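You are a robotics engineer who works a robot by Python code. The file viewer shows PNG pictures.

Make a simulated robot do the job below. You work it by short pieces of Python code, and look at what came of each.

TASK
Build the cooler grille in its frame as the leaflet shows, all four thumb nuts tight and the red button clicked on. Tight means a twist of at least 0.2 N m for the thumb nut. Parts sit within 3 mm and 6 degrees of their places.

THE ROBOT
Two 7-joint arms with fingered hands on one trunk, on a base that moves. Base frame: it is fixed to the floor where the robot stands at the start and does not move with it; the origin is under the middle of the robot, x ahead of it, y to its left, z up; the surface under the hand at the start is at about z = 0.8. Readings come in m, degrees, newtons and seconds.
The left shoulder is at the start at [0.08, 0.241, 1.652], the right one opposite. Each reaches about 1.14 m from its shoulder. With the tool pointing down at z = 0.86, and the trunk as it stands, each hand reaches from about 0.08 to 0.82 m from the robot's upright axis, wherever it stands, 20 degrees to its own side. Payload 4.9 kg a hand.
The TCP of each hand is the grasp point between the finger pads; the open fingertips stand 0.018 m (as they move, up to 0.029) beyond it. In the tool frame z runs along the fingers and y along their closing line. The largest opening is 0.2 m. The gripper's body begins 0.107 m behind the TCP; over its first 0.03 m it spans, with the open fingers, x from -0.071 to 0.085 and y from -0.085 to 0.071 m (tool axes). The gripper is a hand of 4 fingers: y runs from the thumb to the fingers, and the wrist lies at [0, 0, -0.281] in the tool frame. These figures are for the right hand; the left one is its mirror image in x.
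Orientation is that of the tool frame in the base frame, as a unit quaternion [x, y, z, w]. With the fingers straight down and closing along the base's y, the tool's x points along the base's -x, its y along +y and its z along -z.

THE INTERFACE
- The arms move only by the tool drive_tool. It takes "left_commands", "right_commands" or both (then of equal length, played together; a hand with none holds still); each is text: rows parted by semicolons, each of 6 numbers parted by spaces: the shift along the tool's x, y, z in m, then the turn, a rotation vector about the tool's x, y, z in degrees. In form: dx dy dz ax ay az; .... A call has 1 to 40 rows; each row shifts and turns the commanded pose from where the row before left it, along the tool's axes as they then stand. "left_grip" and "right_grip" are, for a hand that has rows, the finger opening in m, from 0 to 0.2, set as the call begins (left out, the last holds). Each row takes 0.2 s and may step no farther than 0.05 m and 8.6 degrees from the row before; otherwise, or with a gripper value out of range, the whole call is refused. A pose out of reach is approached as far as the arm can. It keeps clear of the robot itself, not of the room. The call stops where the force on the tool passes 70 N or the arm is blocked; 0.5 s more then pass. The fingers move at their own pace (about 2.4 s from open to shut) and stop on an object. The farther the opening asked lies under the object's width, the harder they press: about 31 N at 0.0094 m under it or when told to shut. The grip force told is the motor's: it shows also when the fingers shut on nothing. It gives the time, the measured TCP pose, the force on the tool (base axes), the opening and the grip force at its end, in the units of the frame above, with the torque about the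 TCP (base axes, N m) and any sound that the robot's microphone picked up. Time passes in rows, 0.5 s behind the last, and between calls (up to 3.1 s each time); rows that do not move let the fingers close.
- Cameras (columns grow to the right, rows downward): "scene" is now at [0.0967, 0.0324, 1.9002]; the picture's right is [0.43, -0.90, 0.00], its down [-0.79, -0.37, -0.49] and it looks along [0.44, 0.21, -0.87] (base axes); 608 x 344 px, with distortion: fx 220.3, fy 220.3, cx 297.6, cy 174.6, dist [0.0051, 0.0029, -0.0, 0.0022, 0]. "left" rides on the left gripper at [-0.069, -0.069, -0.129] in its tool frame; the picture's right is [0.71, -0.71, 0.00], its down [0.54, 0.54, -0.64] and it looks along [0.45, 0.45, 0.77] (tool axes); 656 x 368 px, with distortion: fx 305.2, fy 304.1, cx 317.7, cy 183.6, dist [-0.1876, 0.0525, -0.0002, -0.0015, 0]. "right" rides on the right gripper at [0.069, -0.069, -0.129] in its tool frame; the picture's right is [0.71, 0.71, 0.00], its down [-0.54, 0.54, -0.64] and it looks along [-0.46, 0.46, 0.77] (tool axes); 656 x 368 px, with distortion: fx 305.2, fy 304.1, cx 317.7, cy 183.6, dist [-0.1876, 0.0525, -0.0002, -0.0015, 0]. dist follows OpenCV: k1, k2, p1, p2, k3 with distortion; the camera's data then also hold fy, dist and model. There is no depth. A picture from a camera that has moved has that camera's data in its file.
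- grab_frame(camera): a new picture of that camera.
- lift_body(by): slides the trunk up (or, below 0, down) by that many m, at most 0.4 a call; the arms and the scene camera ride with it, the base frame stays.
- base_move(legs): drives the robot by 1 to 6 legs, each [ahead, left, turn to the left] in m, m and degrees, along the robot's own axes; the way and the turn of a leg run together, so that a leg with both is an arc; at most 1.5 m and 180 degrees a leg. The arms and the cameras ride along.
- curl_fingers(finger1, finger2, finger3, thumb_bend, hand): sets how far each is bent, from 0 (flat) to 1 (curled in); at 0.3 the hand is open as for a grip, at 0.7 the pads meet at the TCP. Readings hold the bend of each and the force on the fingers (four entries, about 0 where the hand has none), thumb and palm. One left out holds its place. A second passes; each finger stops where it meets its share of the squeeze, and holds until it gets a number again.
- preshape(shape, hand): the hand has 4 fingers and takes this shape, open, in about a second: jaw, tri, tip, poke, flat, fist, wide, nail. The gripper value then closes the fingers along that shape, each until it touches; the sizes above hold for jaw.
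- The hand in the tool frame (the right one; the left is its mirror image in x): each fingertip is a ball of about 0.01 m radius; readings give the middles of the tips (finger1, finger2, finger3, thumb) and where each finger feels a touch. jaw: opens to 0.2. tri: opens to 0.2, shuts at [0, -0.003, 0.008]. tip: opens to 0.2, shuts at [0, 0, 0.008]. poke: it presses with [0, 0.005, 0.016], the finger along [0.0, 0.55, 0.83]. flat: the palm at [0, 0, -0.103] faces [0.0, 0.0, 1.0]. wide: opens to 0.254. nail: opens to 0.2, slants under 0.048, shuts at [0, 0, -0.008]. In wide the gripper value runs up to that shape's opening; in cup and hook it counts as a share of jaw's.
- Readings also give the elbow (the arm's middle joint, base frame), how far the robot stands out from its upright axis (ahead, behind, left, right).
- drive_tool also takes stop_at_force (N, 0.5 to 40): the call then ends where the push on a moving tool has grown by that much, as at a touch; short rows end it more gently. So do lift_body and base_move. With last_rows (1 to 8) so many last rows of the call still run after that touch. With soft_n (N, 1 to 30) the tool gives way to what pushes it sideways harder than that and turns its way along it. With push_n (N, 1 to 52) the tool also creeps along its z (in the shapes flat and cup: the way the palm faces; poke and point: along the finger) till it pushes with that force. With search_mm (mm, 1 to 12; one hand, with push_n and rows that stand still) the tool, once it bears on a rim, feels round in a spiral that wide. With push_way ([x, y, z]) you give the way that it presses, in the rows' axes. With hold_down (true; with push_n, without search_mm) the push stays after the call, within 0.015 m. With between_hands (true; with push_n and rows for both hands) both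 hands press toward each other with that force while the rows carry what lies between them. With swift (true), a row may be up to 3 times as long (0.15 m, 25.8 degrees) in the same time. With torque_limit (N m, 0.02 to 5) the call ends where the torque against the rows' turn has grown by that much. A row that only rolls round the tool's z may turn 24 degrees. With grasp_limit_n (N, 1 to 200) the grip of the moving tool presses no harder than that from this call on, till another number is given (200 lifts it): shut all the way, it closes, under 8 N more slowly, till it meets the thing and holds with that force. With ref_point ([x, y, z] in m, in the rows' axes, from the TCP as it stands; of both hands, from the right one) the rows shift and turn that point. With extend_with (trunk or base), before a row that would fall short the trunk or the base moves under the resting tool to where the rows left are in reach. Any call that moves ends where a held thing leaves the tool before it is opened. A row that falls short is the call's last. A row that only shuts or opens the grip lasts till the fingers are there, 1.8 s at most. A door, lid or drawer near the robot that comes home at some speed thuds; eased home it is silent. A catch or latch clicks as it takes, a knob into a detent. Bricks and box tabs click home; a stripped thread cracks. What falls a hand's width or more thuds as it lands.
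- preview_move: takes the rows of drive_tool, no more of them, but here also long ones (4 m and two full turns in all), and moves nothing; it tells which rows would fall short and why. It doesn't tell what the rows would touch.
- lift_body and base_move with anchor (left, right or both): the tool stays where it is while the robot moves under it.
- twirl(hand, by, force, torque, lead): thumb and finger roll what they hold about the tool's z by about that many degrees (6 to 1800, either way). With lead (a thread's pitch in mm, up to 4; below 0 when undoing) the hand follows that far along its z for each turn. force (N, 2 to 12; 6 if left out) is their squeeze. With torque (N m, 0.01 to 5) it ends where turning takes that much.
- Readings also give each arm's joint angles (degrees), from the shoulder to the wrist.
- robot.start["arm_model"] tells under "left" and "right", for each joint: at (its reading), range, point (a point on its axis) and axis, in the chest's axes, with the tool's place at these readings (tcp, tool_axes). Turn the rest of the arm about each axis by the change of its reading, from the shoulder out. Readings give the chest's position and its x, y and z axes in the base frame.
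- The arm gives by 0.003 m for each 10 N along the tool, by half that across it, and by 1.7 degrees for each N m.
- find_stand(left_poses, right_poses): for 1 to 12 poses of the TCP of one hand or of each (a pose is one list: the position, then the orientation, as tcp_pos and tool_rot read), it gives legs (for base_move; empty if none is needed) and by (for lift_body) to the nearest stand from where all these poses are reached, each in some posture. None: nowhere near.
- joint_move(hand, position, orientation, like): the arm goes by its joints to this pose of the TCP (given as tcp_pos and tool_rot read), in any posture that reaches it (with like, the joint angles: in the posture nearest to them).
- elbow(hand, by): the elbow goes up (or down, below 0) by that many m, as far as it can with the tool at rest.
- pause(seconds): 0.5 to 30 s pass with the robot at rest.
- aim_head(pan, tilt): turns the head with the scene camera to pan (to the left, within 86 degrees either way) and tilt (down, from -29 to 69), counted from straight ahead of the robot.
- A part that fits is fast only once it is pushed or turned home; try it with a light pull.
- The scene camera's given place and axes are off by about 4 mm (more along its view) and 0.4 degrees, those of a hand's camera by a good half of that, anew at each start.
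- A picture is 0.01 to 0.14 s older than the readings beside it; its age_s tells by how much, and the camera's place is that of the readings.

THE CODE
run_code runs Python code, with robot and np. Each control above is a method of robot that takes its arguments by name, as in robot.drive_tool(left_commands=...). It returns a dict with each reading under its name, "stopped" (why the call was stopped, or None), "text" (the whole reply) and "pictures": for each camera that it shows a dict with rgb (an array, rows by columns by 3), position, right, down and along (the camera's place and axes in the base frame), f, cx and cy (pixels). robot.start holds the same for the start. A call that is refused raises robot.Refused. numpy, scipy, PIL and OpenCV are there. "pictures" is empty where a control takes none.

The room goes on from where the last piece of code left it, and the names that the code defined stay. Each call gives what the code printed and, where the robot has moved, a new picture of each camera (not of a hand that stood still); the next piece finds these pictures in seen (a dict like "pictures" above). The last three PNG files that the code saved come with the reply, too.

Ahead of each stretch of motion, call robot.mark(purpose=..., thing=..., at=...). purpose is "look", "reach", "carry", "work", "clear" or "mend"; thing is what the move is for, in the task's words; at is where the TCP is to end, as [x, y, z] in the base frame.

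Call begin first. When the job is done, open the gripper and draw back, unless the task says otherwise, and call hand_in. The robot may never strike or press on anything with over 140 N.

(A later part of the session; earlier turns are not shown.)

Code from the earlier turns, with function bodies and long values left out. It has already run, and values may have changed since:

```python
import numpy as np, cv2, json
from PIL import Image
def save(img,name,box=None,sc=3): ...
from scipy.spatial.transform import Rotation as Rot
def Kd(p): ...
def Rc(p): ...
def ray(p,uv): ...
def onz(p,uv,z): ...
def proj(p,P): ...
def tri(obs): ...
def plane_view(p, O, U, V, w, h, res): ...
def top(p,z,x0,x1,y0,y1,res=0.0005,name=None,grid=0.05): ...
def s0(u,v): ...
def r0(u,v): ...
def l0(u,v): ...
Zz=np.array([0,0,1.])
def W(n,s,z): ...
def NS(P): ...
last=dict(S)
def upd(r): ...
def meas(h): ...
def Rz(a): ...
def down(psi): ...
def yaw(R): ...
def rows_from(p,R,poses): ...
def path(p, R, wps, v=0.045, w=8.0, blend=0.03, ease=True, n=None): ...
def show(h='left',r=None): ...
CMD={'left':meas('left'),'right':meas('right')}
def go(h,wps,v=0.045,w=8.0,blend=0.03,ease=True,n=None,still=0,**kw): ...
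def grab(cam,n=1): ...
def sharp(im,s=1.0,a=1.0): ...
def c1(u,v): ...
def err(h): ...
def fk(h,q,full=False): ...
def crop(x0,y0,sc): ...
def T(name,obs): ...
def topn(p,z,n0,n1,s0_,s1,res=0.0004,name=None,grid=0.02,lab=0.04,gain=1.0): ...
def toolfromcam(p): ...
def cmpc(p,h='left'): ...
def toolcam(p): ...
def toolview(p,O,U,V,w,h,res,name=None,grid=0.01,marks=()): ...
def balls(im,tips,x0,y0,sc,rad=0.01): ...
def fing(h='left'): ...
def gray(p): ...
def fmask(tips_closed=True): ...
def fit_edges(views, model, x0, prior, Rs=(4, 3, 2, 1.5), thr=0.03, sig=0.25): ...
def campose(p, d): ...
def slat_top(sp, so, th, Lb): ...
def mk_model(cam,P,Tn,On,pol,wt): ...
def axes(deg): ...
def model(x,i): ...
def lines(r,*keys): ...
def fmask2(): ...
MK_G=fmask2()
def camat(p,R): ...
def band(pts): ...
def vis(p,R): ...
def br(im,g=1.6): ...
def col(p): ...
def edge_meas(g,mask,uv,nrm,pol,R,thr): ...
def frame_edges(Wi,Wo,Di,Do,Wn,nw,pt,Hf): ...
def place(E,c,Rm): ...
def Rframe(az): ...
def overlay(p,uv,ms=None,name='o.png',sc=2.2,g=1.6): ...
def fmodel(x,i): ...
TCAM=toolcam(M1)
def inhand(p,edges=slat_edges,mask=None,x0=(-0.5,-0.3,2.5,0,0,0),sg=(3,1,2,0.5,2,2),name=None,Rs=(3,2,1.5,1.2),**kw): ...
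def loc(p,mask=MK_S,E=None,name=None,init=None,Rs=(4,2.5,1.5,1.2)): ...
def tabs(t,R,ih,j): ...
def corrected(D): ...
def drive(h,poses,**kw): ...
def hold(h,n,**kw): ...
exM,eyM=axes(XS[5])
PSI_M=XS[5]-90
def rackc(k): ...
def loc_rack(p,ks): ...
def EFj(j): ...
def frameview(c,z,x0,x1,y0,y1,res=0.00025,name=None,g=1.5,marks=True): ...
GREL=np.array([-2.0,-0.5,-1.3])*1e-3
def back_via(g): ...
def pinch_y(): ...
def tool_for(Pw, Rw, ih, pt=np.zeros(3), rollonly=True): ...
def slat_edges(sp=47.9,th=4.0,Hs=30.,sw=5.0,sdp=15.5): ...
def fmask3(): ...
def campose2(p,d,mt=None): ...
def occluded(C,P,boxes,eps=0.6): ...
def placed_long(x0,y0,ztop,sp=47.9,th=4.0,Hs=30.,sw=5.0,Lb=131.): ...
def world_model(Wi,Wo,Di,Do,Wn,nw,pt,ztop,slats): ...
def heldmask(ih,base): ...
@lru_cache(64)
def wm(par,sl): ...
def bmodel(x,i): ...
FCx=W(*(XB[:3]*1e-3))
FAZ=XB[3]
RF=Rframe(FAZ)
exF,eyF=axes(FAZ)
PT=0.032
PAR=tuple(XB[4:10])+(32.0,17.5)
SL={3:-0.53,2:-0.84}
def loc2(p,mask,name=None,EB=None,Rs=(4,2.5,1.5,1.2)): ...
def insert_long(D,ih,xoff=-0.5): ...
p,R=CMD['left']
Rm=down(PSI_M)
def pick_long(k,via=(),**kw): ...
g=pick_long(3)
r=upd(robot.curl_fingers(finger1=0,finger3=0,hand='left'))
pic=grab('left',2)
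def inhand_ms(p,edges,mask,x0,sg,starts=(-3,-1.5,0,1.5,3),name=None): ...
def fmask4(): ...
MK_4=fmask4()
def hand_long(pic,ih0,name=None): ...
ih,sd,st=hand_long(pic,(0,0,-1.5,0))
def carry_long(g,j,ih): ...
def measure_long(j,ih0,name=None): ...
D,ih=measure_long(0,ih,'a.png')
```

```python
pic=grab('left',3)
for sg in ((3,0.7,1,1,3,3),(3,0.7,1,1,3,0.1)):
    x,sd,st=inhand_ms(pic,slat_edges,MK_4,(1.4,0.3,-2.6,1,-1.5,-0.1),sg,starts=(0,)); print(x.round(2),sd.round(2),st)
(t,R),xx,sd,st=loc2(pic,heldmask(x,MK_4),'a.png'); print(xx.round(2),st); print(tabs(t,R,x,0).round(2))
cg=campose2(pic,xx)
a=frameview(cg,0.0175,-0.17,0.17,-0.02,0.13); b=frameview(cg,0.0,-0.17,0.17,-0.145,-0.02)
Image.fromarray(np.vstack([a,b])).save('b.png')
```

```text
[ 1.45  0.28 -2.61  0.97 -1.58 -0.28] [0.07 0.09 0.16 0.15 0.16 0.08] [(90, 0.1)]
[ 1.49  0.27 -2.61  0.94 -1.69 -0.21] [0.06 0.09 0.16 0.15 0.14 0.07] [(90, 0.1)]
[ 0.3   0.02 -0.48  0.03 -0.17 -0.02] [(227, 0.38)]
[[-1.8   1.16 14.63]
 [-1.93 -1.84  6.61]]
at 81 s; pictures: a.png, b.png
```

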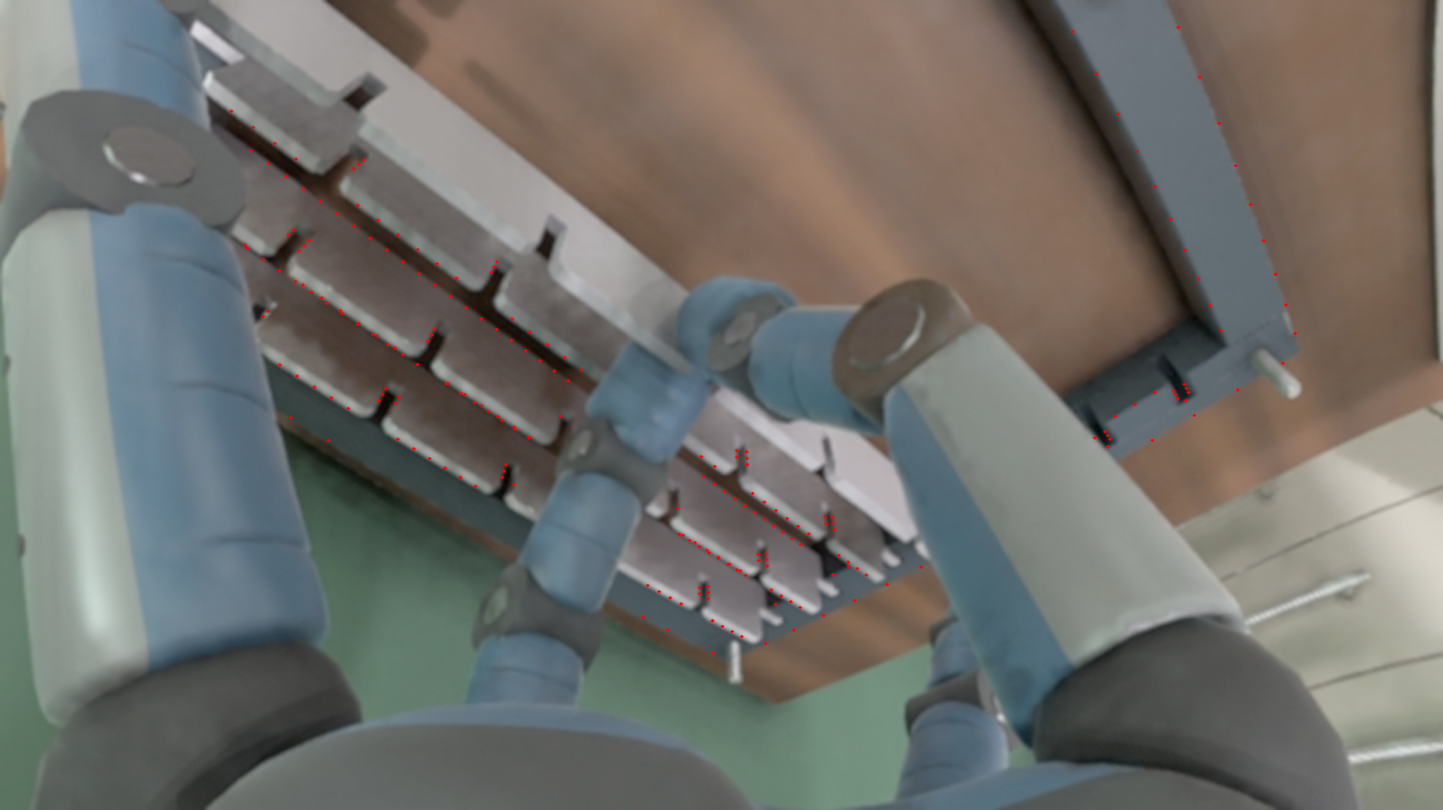

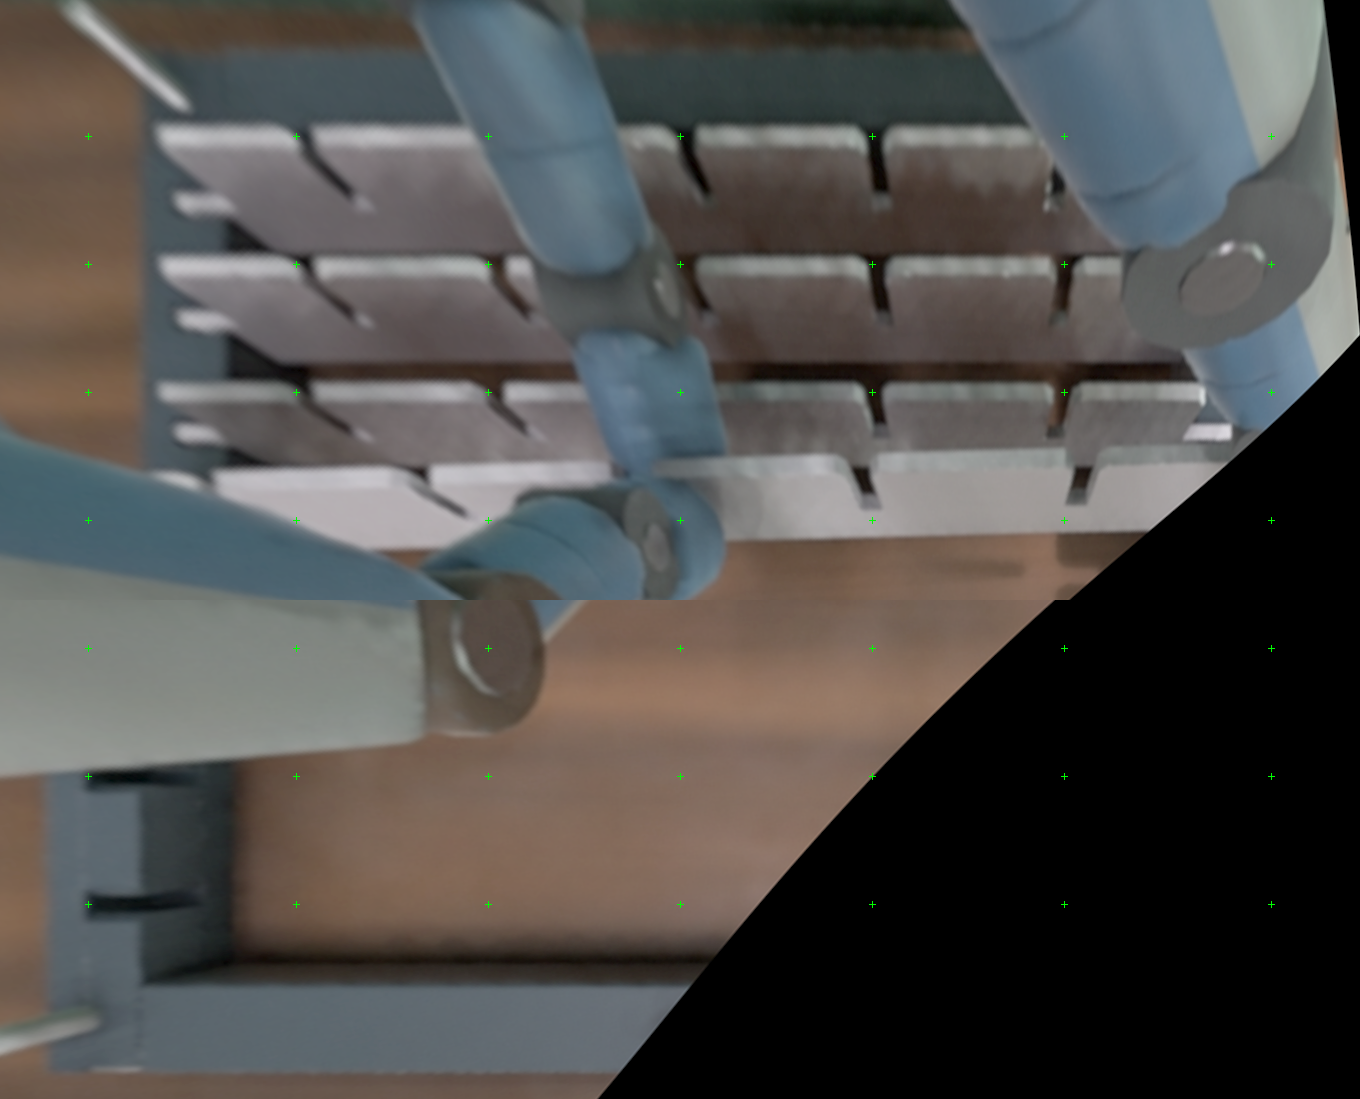

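```python
def insert_long(D,ih,xoff=-0.4):
    p,R=CMD['left']; m=D.mean(0)*1e-3; dyaw=np.degrees((D[1,1]-D[0,1])/284.); dp=0.8*(D[1,2]-D[0,2])/284.
    Q=Rz(dyaw)@Rot.from_rotvec(-eyF*dp).as_matrix()
    if (Q@exF)[2]*dp>0: Q=Rz(dyaw)@Rot.from_rotvec(eyF*dp).as_matrix()
    b=R@(ih[:3]*1e-3+Rot.from_rotvec(ih[3:6],degrees=True).as_matrix()@[0,0,0.030])
    p=p+b-Q@b-exF*(m[0]-xoff*1e-3)-eyF*m[1]; R=Q@R
    r=go('left',[(p-Zz*max(m[2]-0.007,0.001),R),(p-Zz*(m[2]+0.0135),R)],v=0.005,blend=0.002,ease=False,stop_at_force=5)
    show(); s=1e3*(m[2]-(p[2]-meas('left')[0][2])); print('sank to',round(s,1),'mm over the rail; turned',round(dyaw,2),round(np.degrees(dp),2))
    return s
def press(n=3,f=5):
    Rt=CMD['left'][1]; xy=CMD['left'][0][:2].copy()
    r=hold('left',n,push_n=f,push_way=list(Rt.T@np.array([0,0,-1.]))); show(); fing(); lines(r,'mean')
    CMD['left']=(np.r_[xy,meas('left')[0][2]-0.0003*max(0,last['left_ft_force'][2])],Rt)
def hand_long(pic,ih0,name=None):
    return inhand_ms(pic,slat_edges,MK_4,(ih0[0],ih0[1],ih0[2],ih0[3],ih0[4] if len(ih0)>4 else 0,0),(3,0.7,1,1,2,0.15),starts=(-2.5,0,2.5),name=name)
ih=x; D=tabs(t,R,x,0)
s=insert_long(D,ih)
if s<-4: press(4)
D,ih=measure_long(0,ih)
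```

```text
left t 82.4 stop None p [0.7471 0.8556 0.8399] ns [0.9146 0.6736 0.8399] yaw -76.1 z [ 0.002  0.022 -1.   ] F [0.0, 0.4, 2.5] T [0.05, -0.01, 0.0] w 0.1243 g 28.8 j [87.4, 13.9, -34.7, 69.5, 6.8, -80.4, -7.8] elb [0.517 0.601 1.229]
sank to -13.8 mm over the rail; turned -0.61 -1.29
left t 83.4 stop None p [0.7472 0.8558 0.8397] ns [0.9147 0.6738 0.8397] yaw -75.9 z [ 0.003  0.02  -1.   ] F [0.0, -0.5, 4.7] T [0.01, 0.01, -0.03] w 0.1243 g 30.2 j [87.4, 13.9, -34.6, 69.4, 7.0, -80.3, -7.9] elb [0.517 0.601 1.229]
w 0.1243 g 30.2 bend [0.01, 0.7, 0.0, 0.71] ff [0.1, 30.2, 0.0, 0.0, 30.2, 0.1] tips [[-0.1383, -0.0001, -0.0064], [0.0001, 0.0109, 0.007], [0.1409, 0.0005, -0.0092], [-0.0003, -0.0075, 0.0064]] {'left_touch': [None, [-0.0005, 0.0036, 0.0074], None, [-0.0001, 0.0001, 0.0065]]}
['left_mean force: [-0.18, -0.37, 4.04]']
in hand [ 1.47  0.37 -3.31  1.23 -1.16 -0.13] [(92, 0.12)]
frame fit [-0.01  0.87  0.5  -0.09 -0.19 -0.01] [(207, 0.28)] true-cmd [-0.9 -0.1  2.3]
[[-0.73, -0.63, -12.58], [-0.73, -0.44, -12.4]]
at 83 s; pictures: scene, left
```

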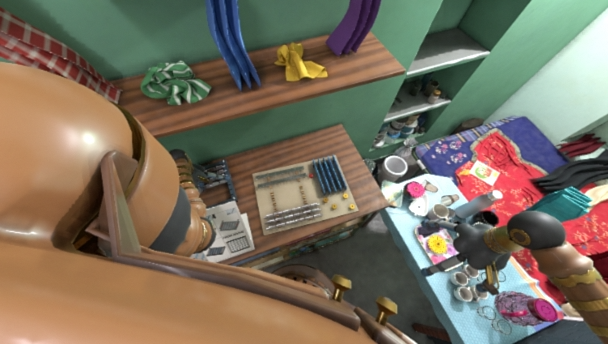

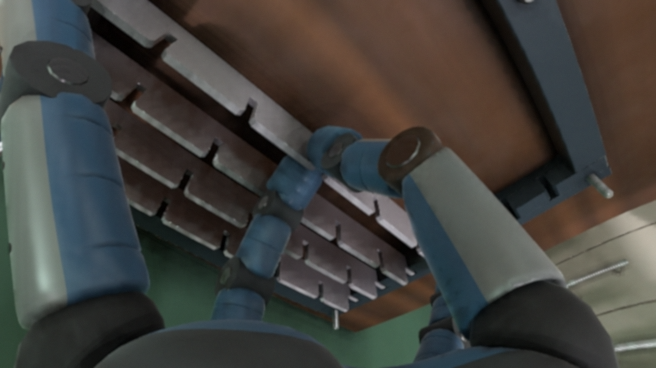

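```python
SL[0]=-0.7
def release(thing,w=0.010):
    p,R=CMD['left']; robot.mark(purpose='clear',thing=thing,at=list(p+Zz*0.04))
    r=go('left',[(np.r_[p[:2],meas('left')[0][2]+0.0008],R)],n=1,still=1,left_grip=w); fing()
    assert max(last['left_finger forces'][1],last['left_finger forces'][4])<3
def back_via():
    p,R=CMD['left']; pn=NS(p)
    return [(np.r_[p[:2],0.885],R),(W(max(pn[0]-0.02,0.83),0.48,0.897),down(-79)),(W(0.78,0.30,0.90),down(PSI_M))]
def cycle(k):
    j=3-k
    g=pick_long(k,back_via())
    r=upd(robot.curl_fingers(finger1=0,finger3=0,hand='left')); fing()
    pic=grab('left',2); ih,sd,st=hand_long(pic,(0,0,-2,0)); print('in hand',ih.round(2),st)
    carry_long(g,j,ih); return measure_long(j,ih,'a.png')
GREL=np.array([-2.6,-0.5,-1.0])*1e-3
release('long slat 4'); D,ih=cycle(4)
```

```text
w 0.0091 g 0.2 bend [0.01, 0.7, 0.0, 0.68] ff [0.0, 1.9, 0.1, 0.1, 0.2, 0.1] tips [[-0.1383, -0.0001, -0.0064], [-0.0003, 0.0116, 0.0073], [0.142, -0.0001, -0.0097], [-0.0005, -0.0097, 0.0063]] {'left_touch': [None, [0.0003, 0.0253, 0.003], None, None]}
w 0.0101 g 0.0 bend [0.0, 0.68, 0.0, 0.68] ff [0.0, 0.0, 0.1, 0.0, 0.1, 0.1] tips [[-0.1459, 0.0001, -0.0137], [0.0003, 0.0141, 0.0078], [0.1465, -0.0006, -0.0134], [-0.0001, -0.0151, 0.0084]] {}
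rack fit [-0.57 -0.28  0.07  0.06 -0.04  0.03] [(80, 0.13)] true-cmd [0.2 1.  0.8] 0.15
left t 91.3 stop None p [0.5608 0.3924 0.8419] ns [0.6324 0.2617 0.8419] yaw -83.0 z [ 0.  0. -1.] F [1.1, -0.3, -0.1] T [0.01, 0.01, 0.03] w 0.0025 g 31.0 j [63.6, -21.7, -44.1, 96.8, -15.1, -81.0, 20.7] elb [0.276 0.452 1.224]
w 0.0025 g 31.0 bend [0.12, 0.71, 0.12, 0.69] ff [2.0, 26.2, 2.4, 0.1, 25.1, 0.0] tips [[-0.1352, 0.0001, -0.0055], [-0.0003, 0.0077, 0.0074], [0.1347, 0.0001, -0.0042], [-0.0002, -0.0085, 0.0058]] {'left_touch': [[-0.1321, -0.0004, 0.0005], [-0.0011, 0.0007, 0.0066], [0.1311, -0.0001, 0.0028], [-0.0009, -0.003, 0.0053]]}
w 0.1255 g 28.1 bend [0.04, 0.71, 0.0, 0.69] ff [0.0, 28.6, 0.0, 0.0, 27.3, 0.0] tips [[-0.1395, 0.0004, -0.0073], [-0.0003, 0.0077, 0.0074], [0.1404, 0.0004, -0.0079], [-0.0002, -0.0085, 0.0058]] {'left_touch': [None, [-0.0016, 0.0021, 0.0073], None, [-0.0007, -0.0032, 0.005]]}
in hand [-1.08 -1.82 -1.72 -2.44 -0.16 -0.11] [(73, 0.1)]
left t 97.1 stop None p [0.7187 0.8511 0.8637] ns [0.8859 0.6754 0.8637] yaw -75.8 z [-0.041 -0.014 -0.999] F [-0.7, -0.2, -1.3] T [0.03, -0.02, -0.01] w 0.1255 g 28.2 j [88.5, 10.7, -31.6, 76.4, 5.3, -87.9, -10.6] elb [0.497 0.587 1.221]
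w 0.1255 g 28.2 bend [0.04, 0.71, 0.0, 0.69] ff [0.0, 28.5, 0.0, 0.1, 27.9, 0.1] tips [[-0.1392, 0.0002, -0.0084], [-0.0003, 0.0077, 0.0074], [0.1385, 0.0003, -0.0067], [0.0001, -0.0076, 0.0067]] {'left_touch': [None, [-0.0005, 0.002, 0.008], None, [-0.0015, -0.0018, 0.0061]]}
in hand [-1.44 -1.81 -2.24 -1.15 -0.07 -0.35] [(89, 0.09)]
frame fit [-1.17  0.5  -0.14 -0.08 -0.08 -0.06] [(244, 0.42)] true-cmd [-0.2  0.4  0.2]
[[-1.51, 0.49, 11.83], [-1.52, -2.18, 11.62]]
at 97 s; pictures: scene, left, a.png
```

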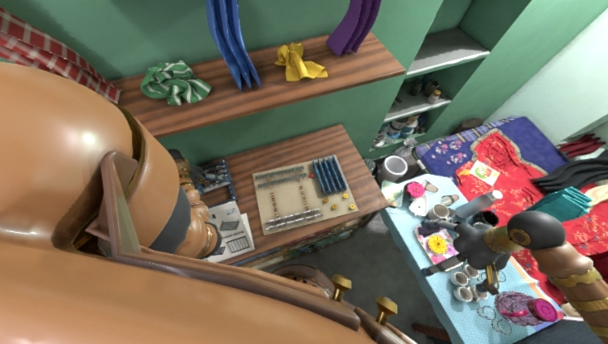

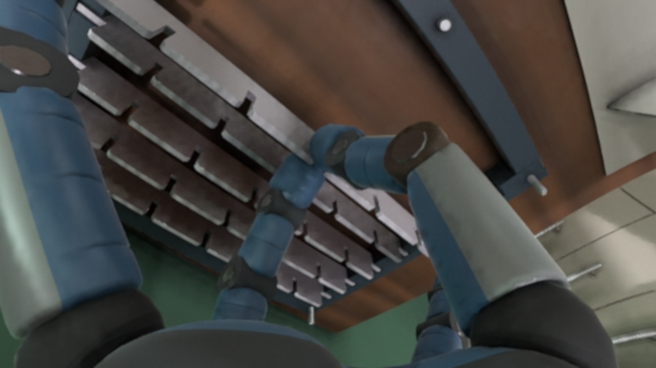

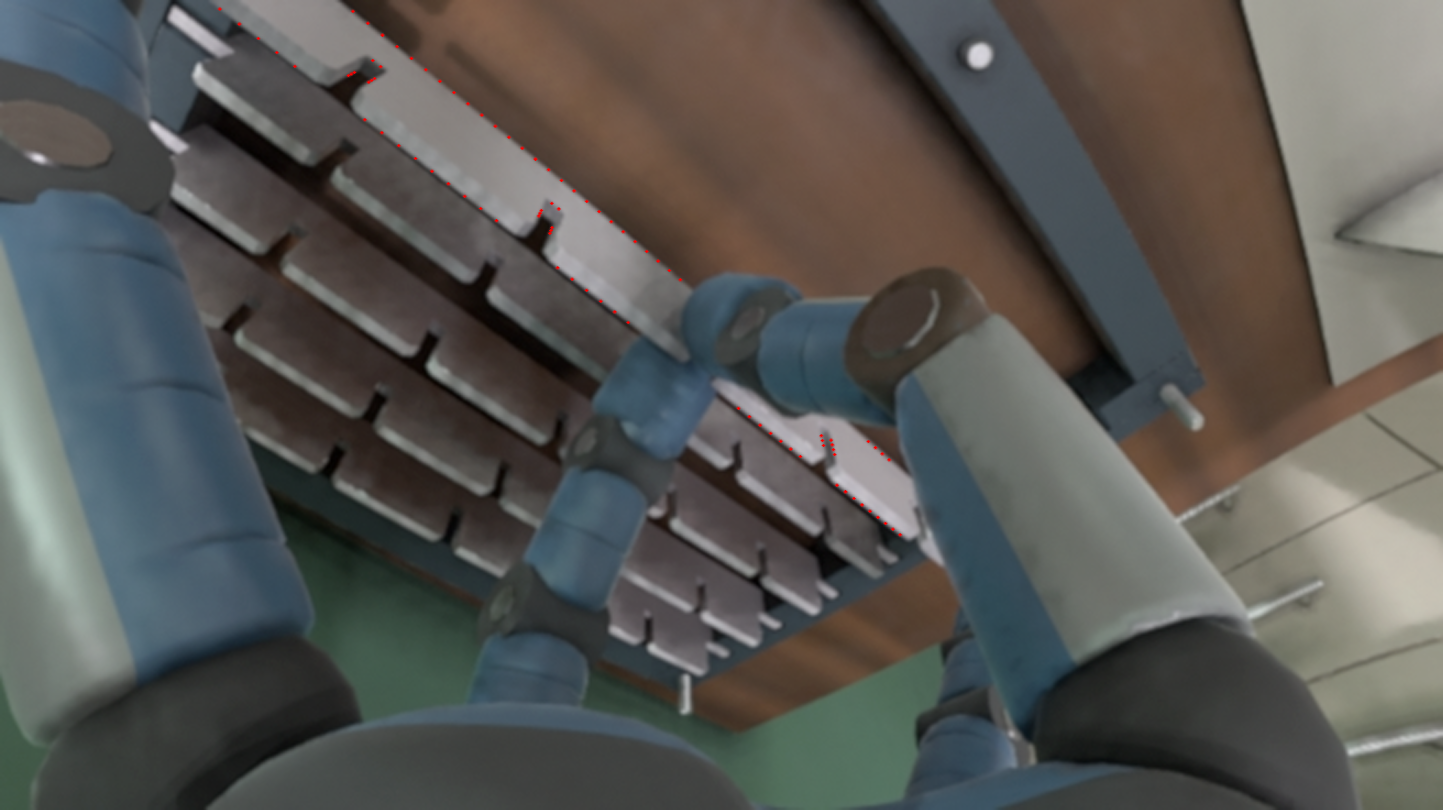

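```python
def finish(j,D,ih):
    s=insert_long(D,ih)
    if s<-4: press(2 if s<-11 else 4)
    D,ih=measure_long(j,ih)
    ok=np.all(np.abs(D[:,2]+12.5)<1.6) and np.all(np.abs(D[:,1])<1.5)
    if ok: SL[j]=float(D[:,0].mean())
    return ok,D,ih
def release(thing,w=0.010):
    p,R=CMD['left']; robot.mark(purpose='clear',thing=thing,at=list(p+Zz*0.04))
    r=go('left',[(np.r_[p[:2],meas('left')[0][2]+0.0015],R)],n=2,still=2,left_grip=w); fing()
    assert max(last['left_finger forces'][1],last['left_finger forces'][4])<3
ok,D,ih=finish(-1,D,ih); print(ok)
if ok:
    release('long slat 5'); D,ih=cycle(5)
```

```text
left t 98.6 stop None p [0.7195 0.8512 0.841 ] ns [0.8867 0.6753 0.841 ] yaw -76.4 z [-0.041 -0.013 -0.999] F [-0.1, 0.6, 0.4] T [0.02, 0.01, 0.0] w 0.1255 g 29.0 j [87.5, 11.5, -31.3, 71.9, 5.8, -84.2, -10.9] elb [0.503 0.589 1.223]
sank to -12.9 mm over the rail; turned -0.54 -0.03
left t 99.2 stop None p [0.7196 0.8512 0.8408] ns [0.8868 0.6753 0.8408] yaw -76.2 z [-0.039 -0.01  -0.999] F [0.1, -0.4, 3.5] T [0.01, -0.01, -0.02] w 0.1255 g 29.5 j [87.5, 11.6, -31.3, 71.8, 5.8, -84.1, -10.8] elb [0.505 0.586 1.219]
w 0.1255 g 29.5 bend [0.04, 0.71, 0.0, 0.69] ff [0.0, 29.6, 0.0, 0.1, 29.2, 0.0] tips [[-0.1392, 0.0002, -0.0084], [-0.0003, 0.0077, 0.0074], [0.1385, 0.0003, -0.0067], [0.0001, -0.0076, 0.0067]] {'left_touch': [None, [-0.0009, 0.0017, 0.0068], None, [-0.0015, -0.0017, 0.0061]]}
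['left_mean force: [-0.33, 0.63, 2.42]']
in hand [-1.53 -1.73 -2.46 -0.81  0.04 -0.33] [(89, 0.1)]
frame fit [-1.27 -0.92  0.83  0.01 -0.12 -0.07] [(239, 0.37)] true-cmd [-0.5  0.1  1.5]
[[-0.65, -0.3, -12.94], [-0.65, -0.37, -12.31]]
True
w 0.0098 g 0.0 bend [0.04, 0.71, 0.0, 0.68] ff [0.0, 1.2, 0.0, 0.1, 0.2, 0.0] tips [[-0.1392, 0.0002, -0.0084], [0.0013, 0.0105, 0.0055], [0.1385, 0.0003, -0.0067], [-0.0001, -0.0122, 0.0057]] {'left_touch': [None, [-0.0022, 0.026, 0.0013], None, None]}
w 0.0098 g 0.1 bend [0.0, 0.68, 0.0, 0.68] ff [0.0, 0.1, 0.1, 0.1, 0.1, 0.0] tips [[-0.1449, 0.0004, -0.0128], [-0.0002, 0.0143, 0.0075], [0.1455, -0.0001, -0.0128], [-0.0001, -0.0152, 0.008]] {}
rack fit [ 0.82  0.7   0.03  0.01 -0.04  0.06] [(63, 0.12)] true-cmd [-0.4  0.3  0.3] 0.11
left t 107.3 stop None p [0.5307 0.3882 0.8413] ns [0.6021 0.2641 0.8413] yaw -83.0 z [-0.003  0.003 -1.   ] F [1.0, 0.1, 0.2] T [0.0, -0.01, -0.01] w 0.0018 g 30.9 j [61.6, -25.5, -41.3, 98.8, -16.7, -79.6, 19.8] elb [0.248 0.449 1.236]
w 0.0018 g 30.9 bend [0.13, 0.71, 0.13, 0.71] ff [4.4, 26.1, 3.7, 0.0, 25.8, 0.0] tips [[-0.1351, -0.0005, -0.0053], [-0.0003, 0.0088, 0.0066], [0.1344, -0.0004, -0.0052], [-0.0005, -0.0071, 0.0069]] {'left_touch': [[-0.1296, -0.0001, 0.0004], [-0.0008, 0.0027, 0.007], [0.1311, -0.0003, 0.0014], [-0.0008, -0.0008, 0.007]]}
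w 0.1247 g 26.7 bend [0.06, 0.71, 0.05, 0.71] ff [0.0, 27.2, 0.0, 0.0, 27.1, 0.0] tips [[-0.1393, 0.0004, -0.0079], [-0.0003, 0.0088, 0.0066], [0.1389, -0.0005, -0.0085], [-0.0005, -0.0071, 0.0069]] {'left_touch': [None, [-0.0007, 0.0028, 0.0066], None, [-0.0008, -0.0015, 0.0072]]}
in hand [ 3.29  1.37  0.68  0.97 -1.28  0.47] [(74, 0.13)]
left t 112.3 stop None p [0.6856 0.837  0.8675] ns [0.8505 0.6688 0.8675] yaw -76.0 z [ 0.02   0.002 -1.   ] F [0.2, -0.2, -0.3] T [0.02, -0.01, 0.01] w 0.1246 g 29.2 j [82.9, 2.5, -19.8, 85.2, 1.4, -86.4, -16.2] elb [0.455 0.546 1.207]
w 0.1246 g 29.2 bend [0.1, 0.71, 0.09, 0.71] ff [0.0, 29.4, 0.1, 0.0, 29.6, 0.1] tips [[-0.1393, 0.0004, -0.0079], [0.0007, 0.0074, 0.0056], [0.1389, -0.0005, -0.0085], [-0.0005, -0.0071, 0.0069]] {'left_touch': [None, [0.0006, 0.0028, 0.0057], None, [0.0001, -0.0015, 0.0069]]}
in hand [ 0.04  1.31  3.68  1.52  1.17 -1.99] [(79, 0.09)]
frame fit [-0.63 -0.09  0.9  -0.25 -0.22 -0.34] [(274, 0.46)] true-cmd [-1.1  1.5  0.6]
[[-2.73, 3.36, 6.48], [-2.92, -5.85, 10.81]]
at 112 s; pictures: scene, left, a.png
```

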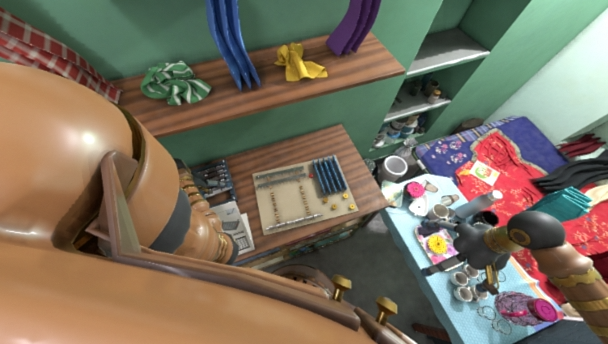

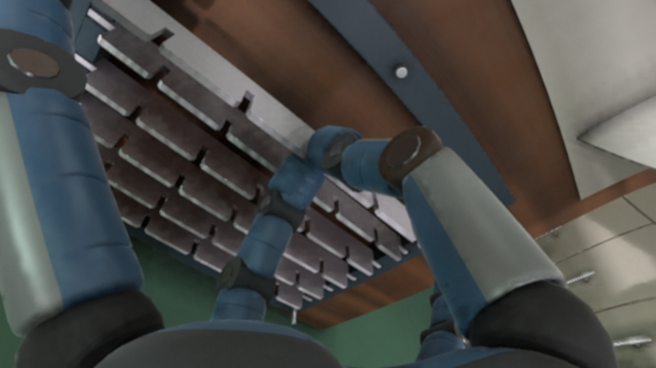

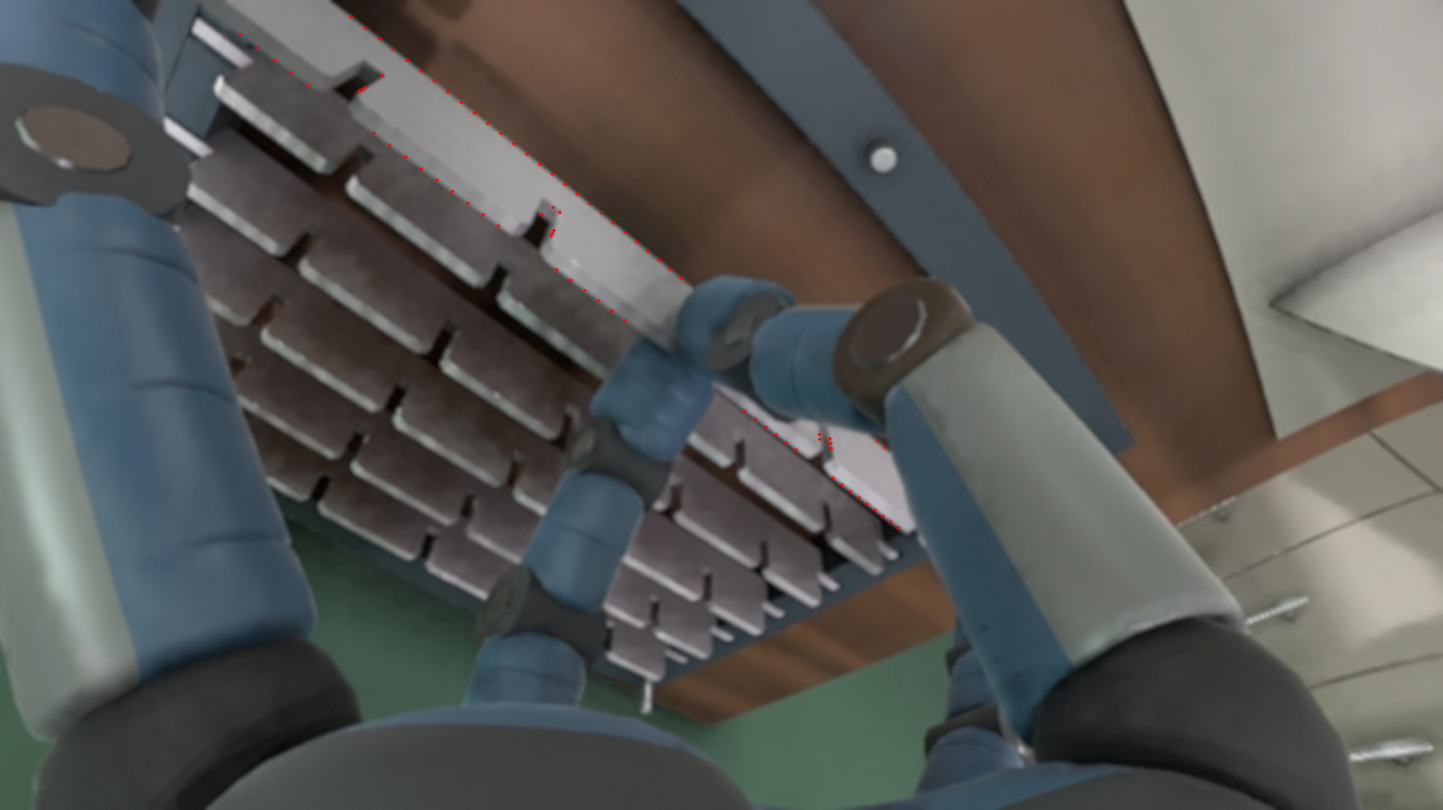

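```python
def inhand_best(p,E,mask,starts,sg,name=None):
    best=None
    def m(x,i): return mk_model(TCAM,*place(E,x[:3]*1e-3,Rot.from_rotvec(x[3:6],degrees=True).as_matrix()))
    for xs in starts:
        xs=np.array(xs,float)
        x,sd,st,ms=fit_edges([(col(p),mask)],m,xs,lambda x:(x-xs)/np.array(sg),Rs=(2.5,1.5,1.2),thr=0.02,sig=0.3)
        q,n,ok,wt=ms[0]; res=np.abs(((m(x,0)[0]-q)*n).sum(1)); sc=(np.exp(-(res/0.5)**2)*np.where(np.abs(E[:,5])==1,2,1))[ok].sum()-0.5*(x[5]/0.4)**2
        if best is None or sc>best[0]: best=(sc,x,sd,st,ms)
    sc,x,sd,st,ms=best
    if name: overlay(p,m(x,0)[0],ms[0],name,g=1.2)
    return x,round(sc,1),st
ES=slat_edges()
def hand_long(pic,ih0,name=None):
    y=pinch_y()-1.2
    return inhand_best(pic,ES,MK_4,[(dx,y+dy,-2,0,pt,0) for dx in (-3,-1,1,3) for dy in (-1,1) for pt in (-1.2,0,1.2)],(3,0.7,1,1,2,0.15),name)
def loc2(p,mask,name=None,Rs=(3,2,1.5,1.2),extraB=(),extraE=None):
    E,B=world_model(*PAR,SL); B=list(B)+list(extraB)
    if extraE is not None: E=np.concatenate([E,extraE])
    E=E[~occluded((p['position']-FCx)@RF*1e3,E[:,:3],B)]; js=sorted(SL)
    own=np.array([(np.abs(E[:,1]-j*32)<2.6)&(np.abs(E[:,0])<130)&(E[:,2]!=0) for j in js]).reshape(len(js),-1).astype(float)
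    def m(x,i):
        F=E.copy(); k=len(js); F[:,0]+=x[6:6+k]@own; F[:,1]+=(x[6+k:]@own)*(E[:,2]+6)/23.5
        return mk_model(campose2(p,x[:6]),*place(F,FCx,RF))
    sg=np.r_[.8,.8,.7,.1,.1,.1,np.full(len(js),0.3),np.full(len(js),0.7)]
    x,sd,st,ms=fit_edges([(col(p),mask)],m,np.zeros(len(sg)),lambda x:x/sg,Rs=Rs,thr=0.015,sig=0.3)
    if name: overlay(p,m(x,0)[0],ms[0],name)
    return toolfromcam(campose2(p,x[:6])),x,sd,st
def measure_long(j,ih0,name=None,name2=None):
    pic=grab('left',3)
    ih,sc,st=hand_long(pic,ih0,name); print('in hand',ih.round(2),sc,st)
    (t,R),x,sd,st=loc2(pic,heldmask(ih,MK_4),name2); print('frame fit',x.round(2),st,'true-cmd',(NS(t-CMD['left'][0])*1e3).round(1)); D=tabs(t,R,ih,j); print(D.round(2).tolist())
    return D,ih
D,ih=measure_long(-2,ih,'a.png','b.png')
```

```text
in hand [-1.78 -0.6   0.23  0.22 -0.19 -1.23] 85.2 [(83, 0.1)]
frame fit [-0.41 -0.48  1.31 -0.23 -0.14 -0.28 -0.2   0.11  0.   -0.01 -0.23  0.69  0.08  0.32  0.35  1.24] [(276, 0.23)] true-cmd [-0.9  1.   1.1]
[[-5.7, 0.38, 13.6], [-5.76, -5.29, 11.35]]
at 112 s; pictures: a.png, b.png
```

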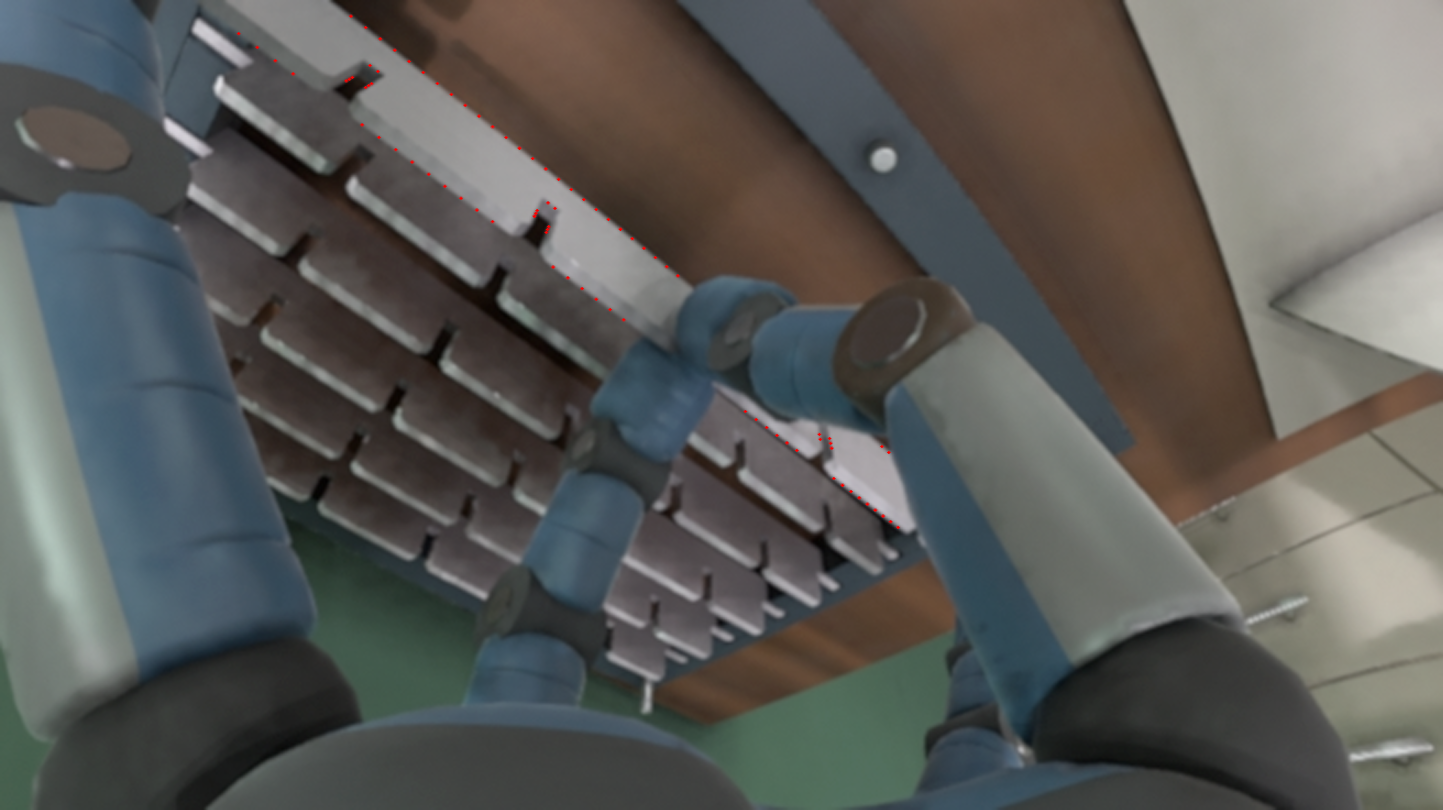

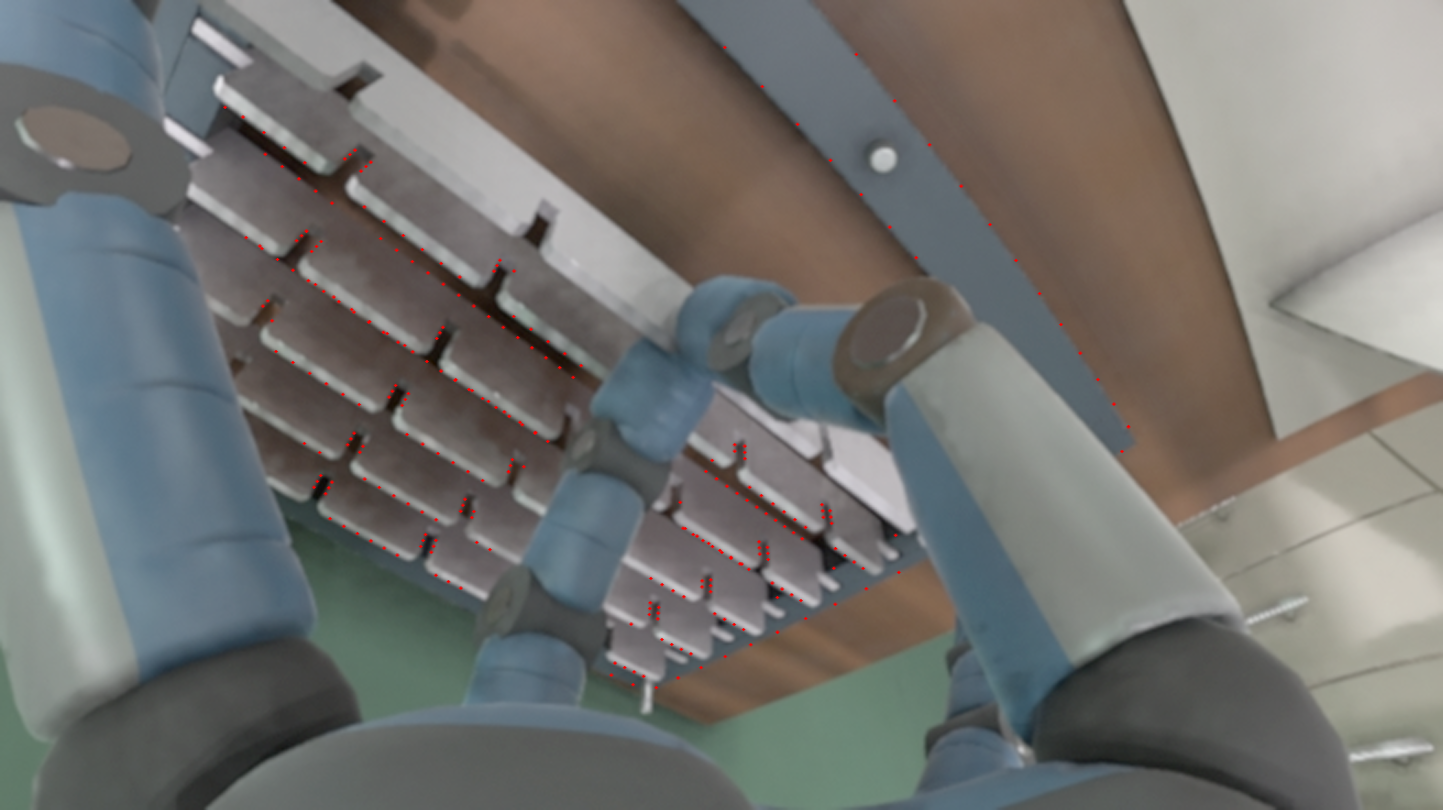

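```python
pic=grab('left',4); pic2=dict(pic); pic2['rgb']=br(pic['rgb'],1.2)
a=toolview(pic2,[-0.14,-0.025,0.0],[1,0,0],[0,1,0],0.28,0.04,0.0002,None)
b=toolview(pic2,[-0.14,-0.0025,-0.015],[1,0,0],[0,0,1],0.28,0.055,0.0002,None)
(t,R),x,sd,st=loc2(pic,heldmask(ih,MK_4)); cg=campose2(pic,x[:6])
c=frameview(cg,0.0125,-0.175,0.175,-0.145,-0.01,res=0.00025)
Image.fromarray(np.vstack([a,b,c[:,:a.shape[1]]])).save('a.png')
```

```text
Traceback (most recent call last):
  File "code53", line 7, in <module>
    Image.fromarray(np.vstack([a,b,c[:,:a.shape[1]]])).save('a.png')
                    ~~~~~~~~~^^^^^^^^^^^^^^^^^^^^^^^^
ValueError: all the input array dimensions except for the concatenation axis must match exactly, but along dimension 1, the array at index 0 has size 1400 and the array at index 2 has size 1399
at 112 s; pictures: none, as the robot has not moved
```

```python
def stack(ims,name):
    w=min(i.shape[1] for i in ims); Image.fromarray(np.vstack([i[:,:w] for i in ims])).save(name)
stack([a,b,c],'a.png')
```

```text
at 112 s; pictures: a.png
```

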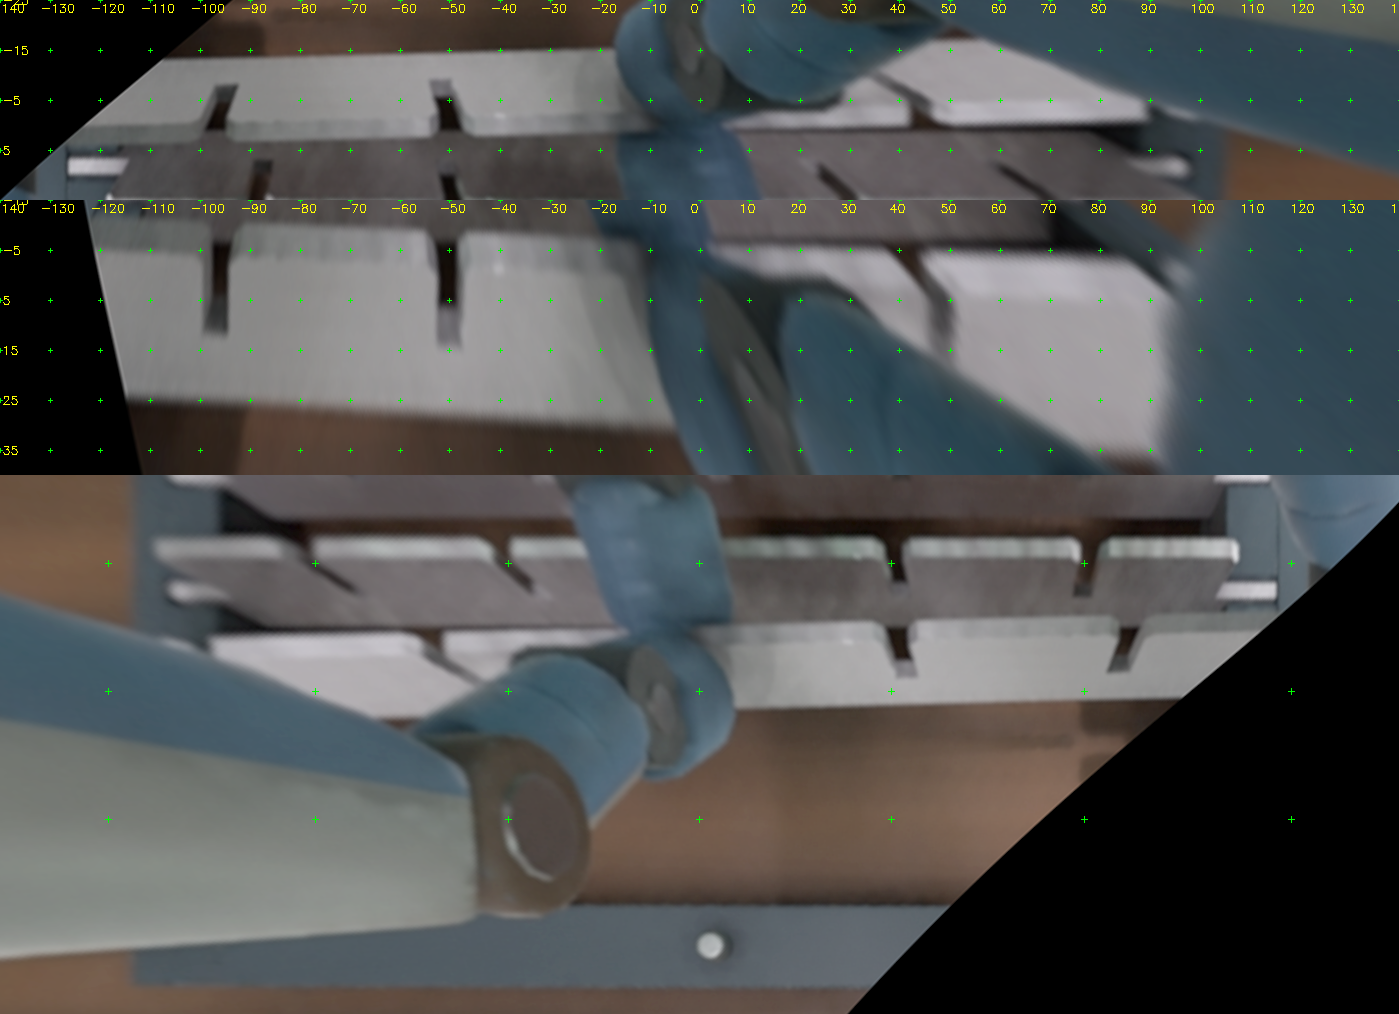

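```python
for s0_ in [(-1.8,-0.6,0.2,0,-0.2,-1.2),(-1.8,-0.6,0.2,0,1,-1.8),(-1.8,-0.6,0.2,0,-1.5,-0.6),(-1,0.2,2,0,0.5,-1.6)]:
    xx,sc,st=inhand_best(pic,ES,MK_4,[s0_],(3,2,3,3,3,3)); print(xx.round(2),sc,st,tabs(t,R,xx,-2).round(1).tolist())
```

```text
[-1.82 -0.6   0.25  0.24 -0.09 -1.28] 84.7 [(83, 0.1)] [[-5.7, 0.5, 13.3], [-5.7, -5.4, 11.5]]
[-1.82 -0.6   0.25  0.25 -0.09 -1.28] 84.7 [(83, 0.1)] [[-5.7, 0.5, 13.3], [-5.7, -5.4, 11.5]]
[-1.82 -0.6   0.25  0.24 -0.1  -1.28] 84.7 [(83, 0.1)] [[-5.7, 0.5, 13.3], [-5.7, -5.4, 11.5]]
[-1.82 -0.59  0.26  0.25 -0.09 -1.28] 84.7 [(83, 0.1)] [[-5.7, 0.5, 13.3], [-5.7, -5.4, 11.5]]
at 112 s; pictures: none, as the robot has not moved
```

```python
ih=xx; D=tabs(t,R,ih,-2)
ok,D,ih=finish(-2,D,ih); print(ok)
```

```text
left t 114.1 stop stopped in row 6 (left hand): the force on the tool changed by as much as was asked; the commanded pose now lies on the row's line, as far along as the tool got p [0.6868 0.843  0.8483] ns [0.853  0.6744 0.8483] yaw -77.0 z [ 0.022  0.005 -1.   ] F [-0.6, -0.6, 0.1] T [0.03, 0.04, 0.0] w 0.1246 g 29.6 j [82.5, 3.4, -19.3, 81.5, 1.6, -83.6, -17.3] elb [0.457 0.546 1.207]
sank to -7.4 mm over the rail; turned -1.2 -0.28
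left t 115.3 stop None p [0.6878 0.8425 0.8432] ns [0.8538 0.6737 0.8432] yaw -77.0 z [ 0.022  0.005 -1.   ] F [0.3, -1.9, 3.1] T [-0.03, 0.05, -0.01] w 0.1246 g 31.0 j [82.3, 3.7, -19.3, 80.4, 1.7, -82.7, -17.2] elb [0.459 0.551 1.21 ]
w 0.1246 g 31.0 bend [0.1, 0.71, 0.09, 0.71] ff [0.0, 30.5, 0.1, 0.1, 31.6, 0.1] tips [[-0.1393, 0.0004, -0.0079], [0.0007, 0.0075, 0.0062], [0.1389, -0.0005, -0.0085], [-0.0005, -0.0071, 0.0069]] {'left_touch': [None, [0.0003, 0.0031, 0.0062], None, [0.0005, -0.0004, 0.0074]]}
['left_mean force: [-0.6, -0.07, 0.34]']
in hand [-1.87 -0.61 -0.24  1.35 -0.1  -0.9 ] 90.5 [(86, 0.11)]
frame fit [ 0.01  0.29 -0.15 -0.11 -0.1  -0.13 -0.59  0.03  0.08 -0.08 -0.16  0.26 -0.34 -0.28 -0.38  0.53] [(254, 0.22)] true-cmd [-0.3  0.7  1.8]
[[-0.85, -0.35, -11.92], [-0.85, 0.35, -12.42]]
True
at 115 s; pictures: scene, left
```

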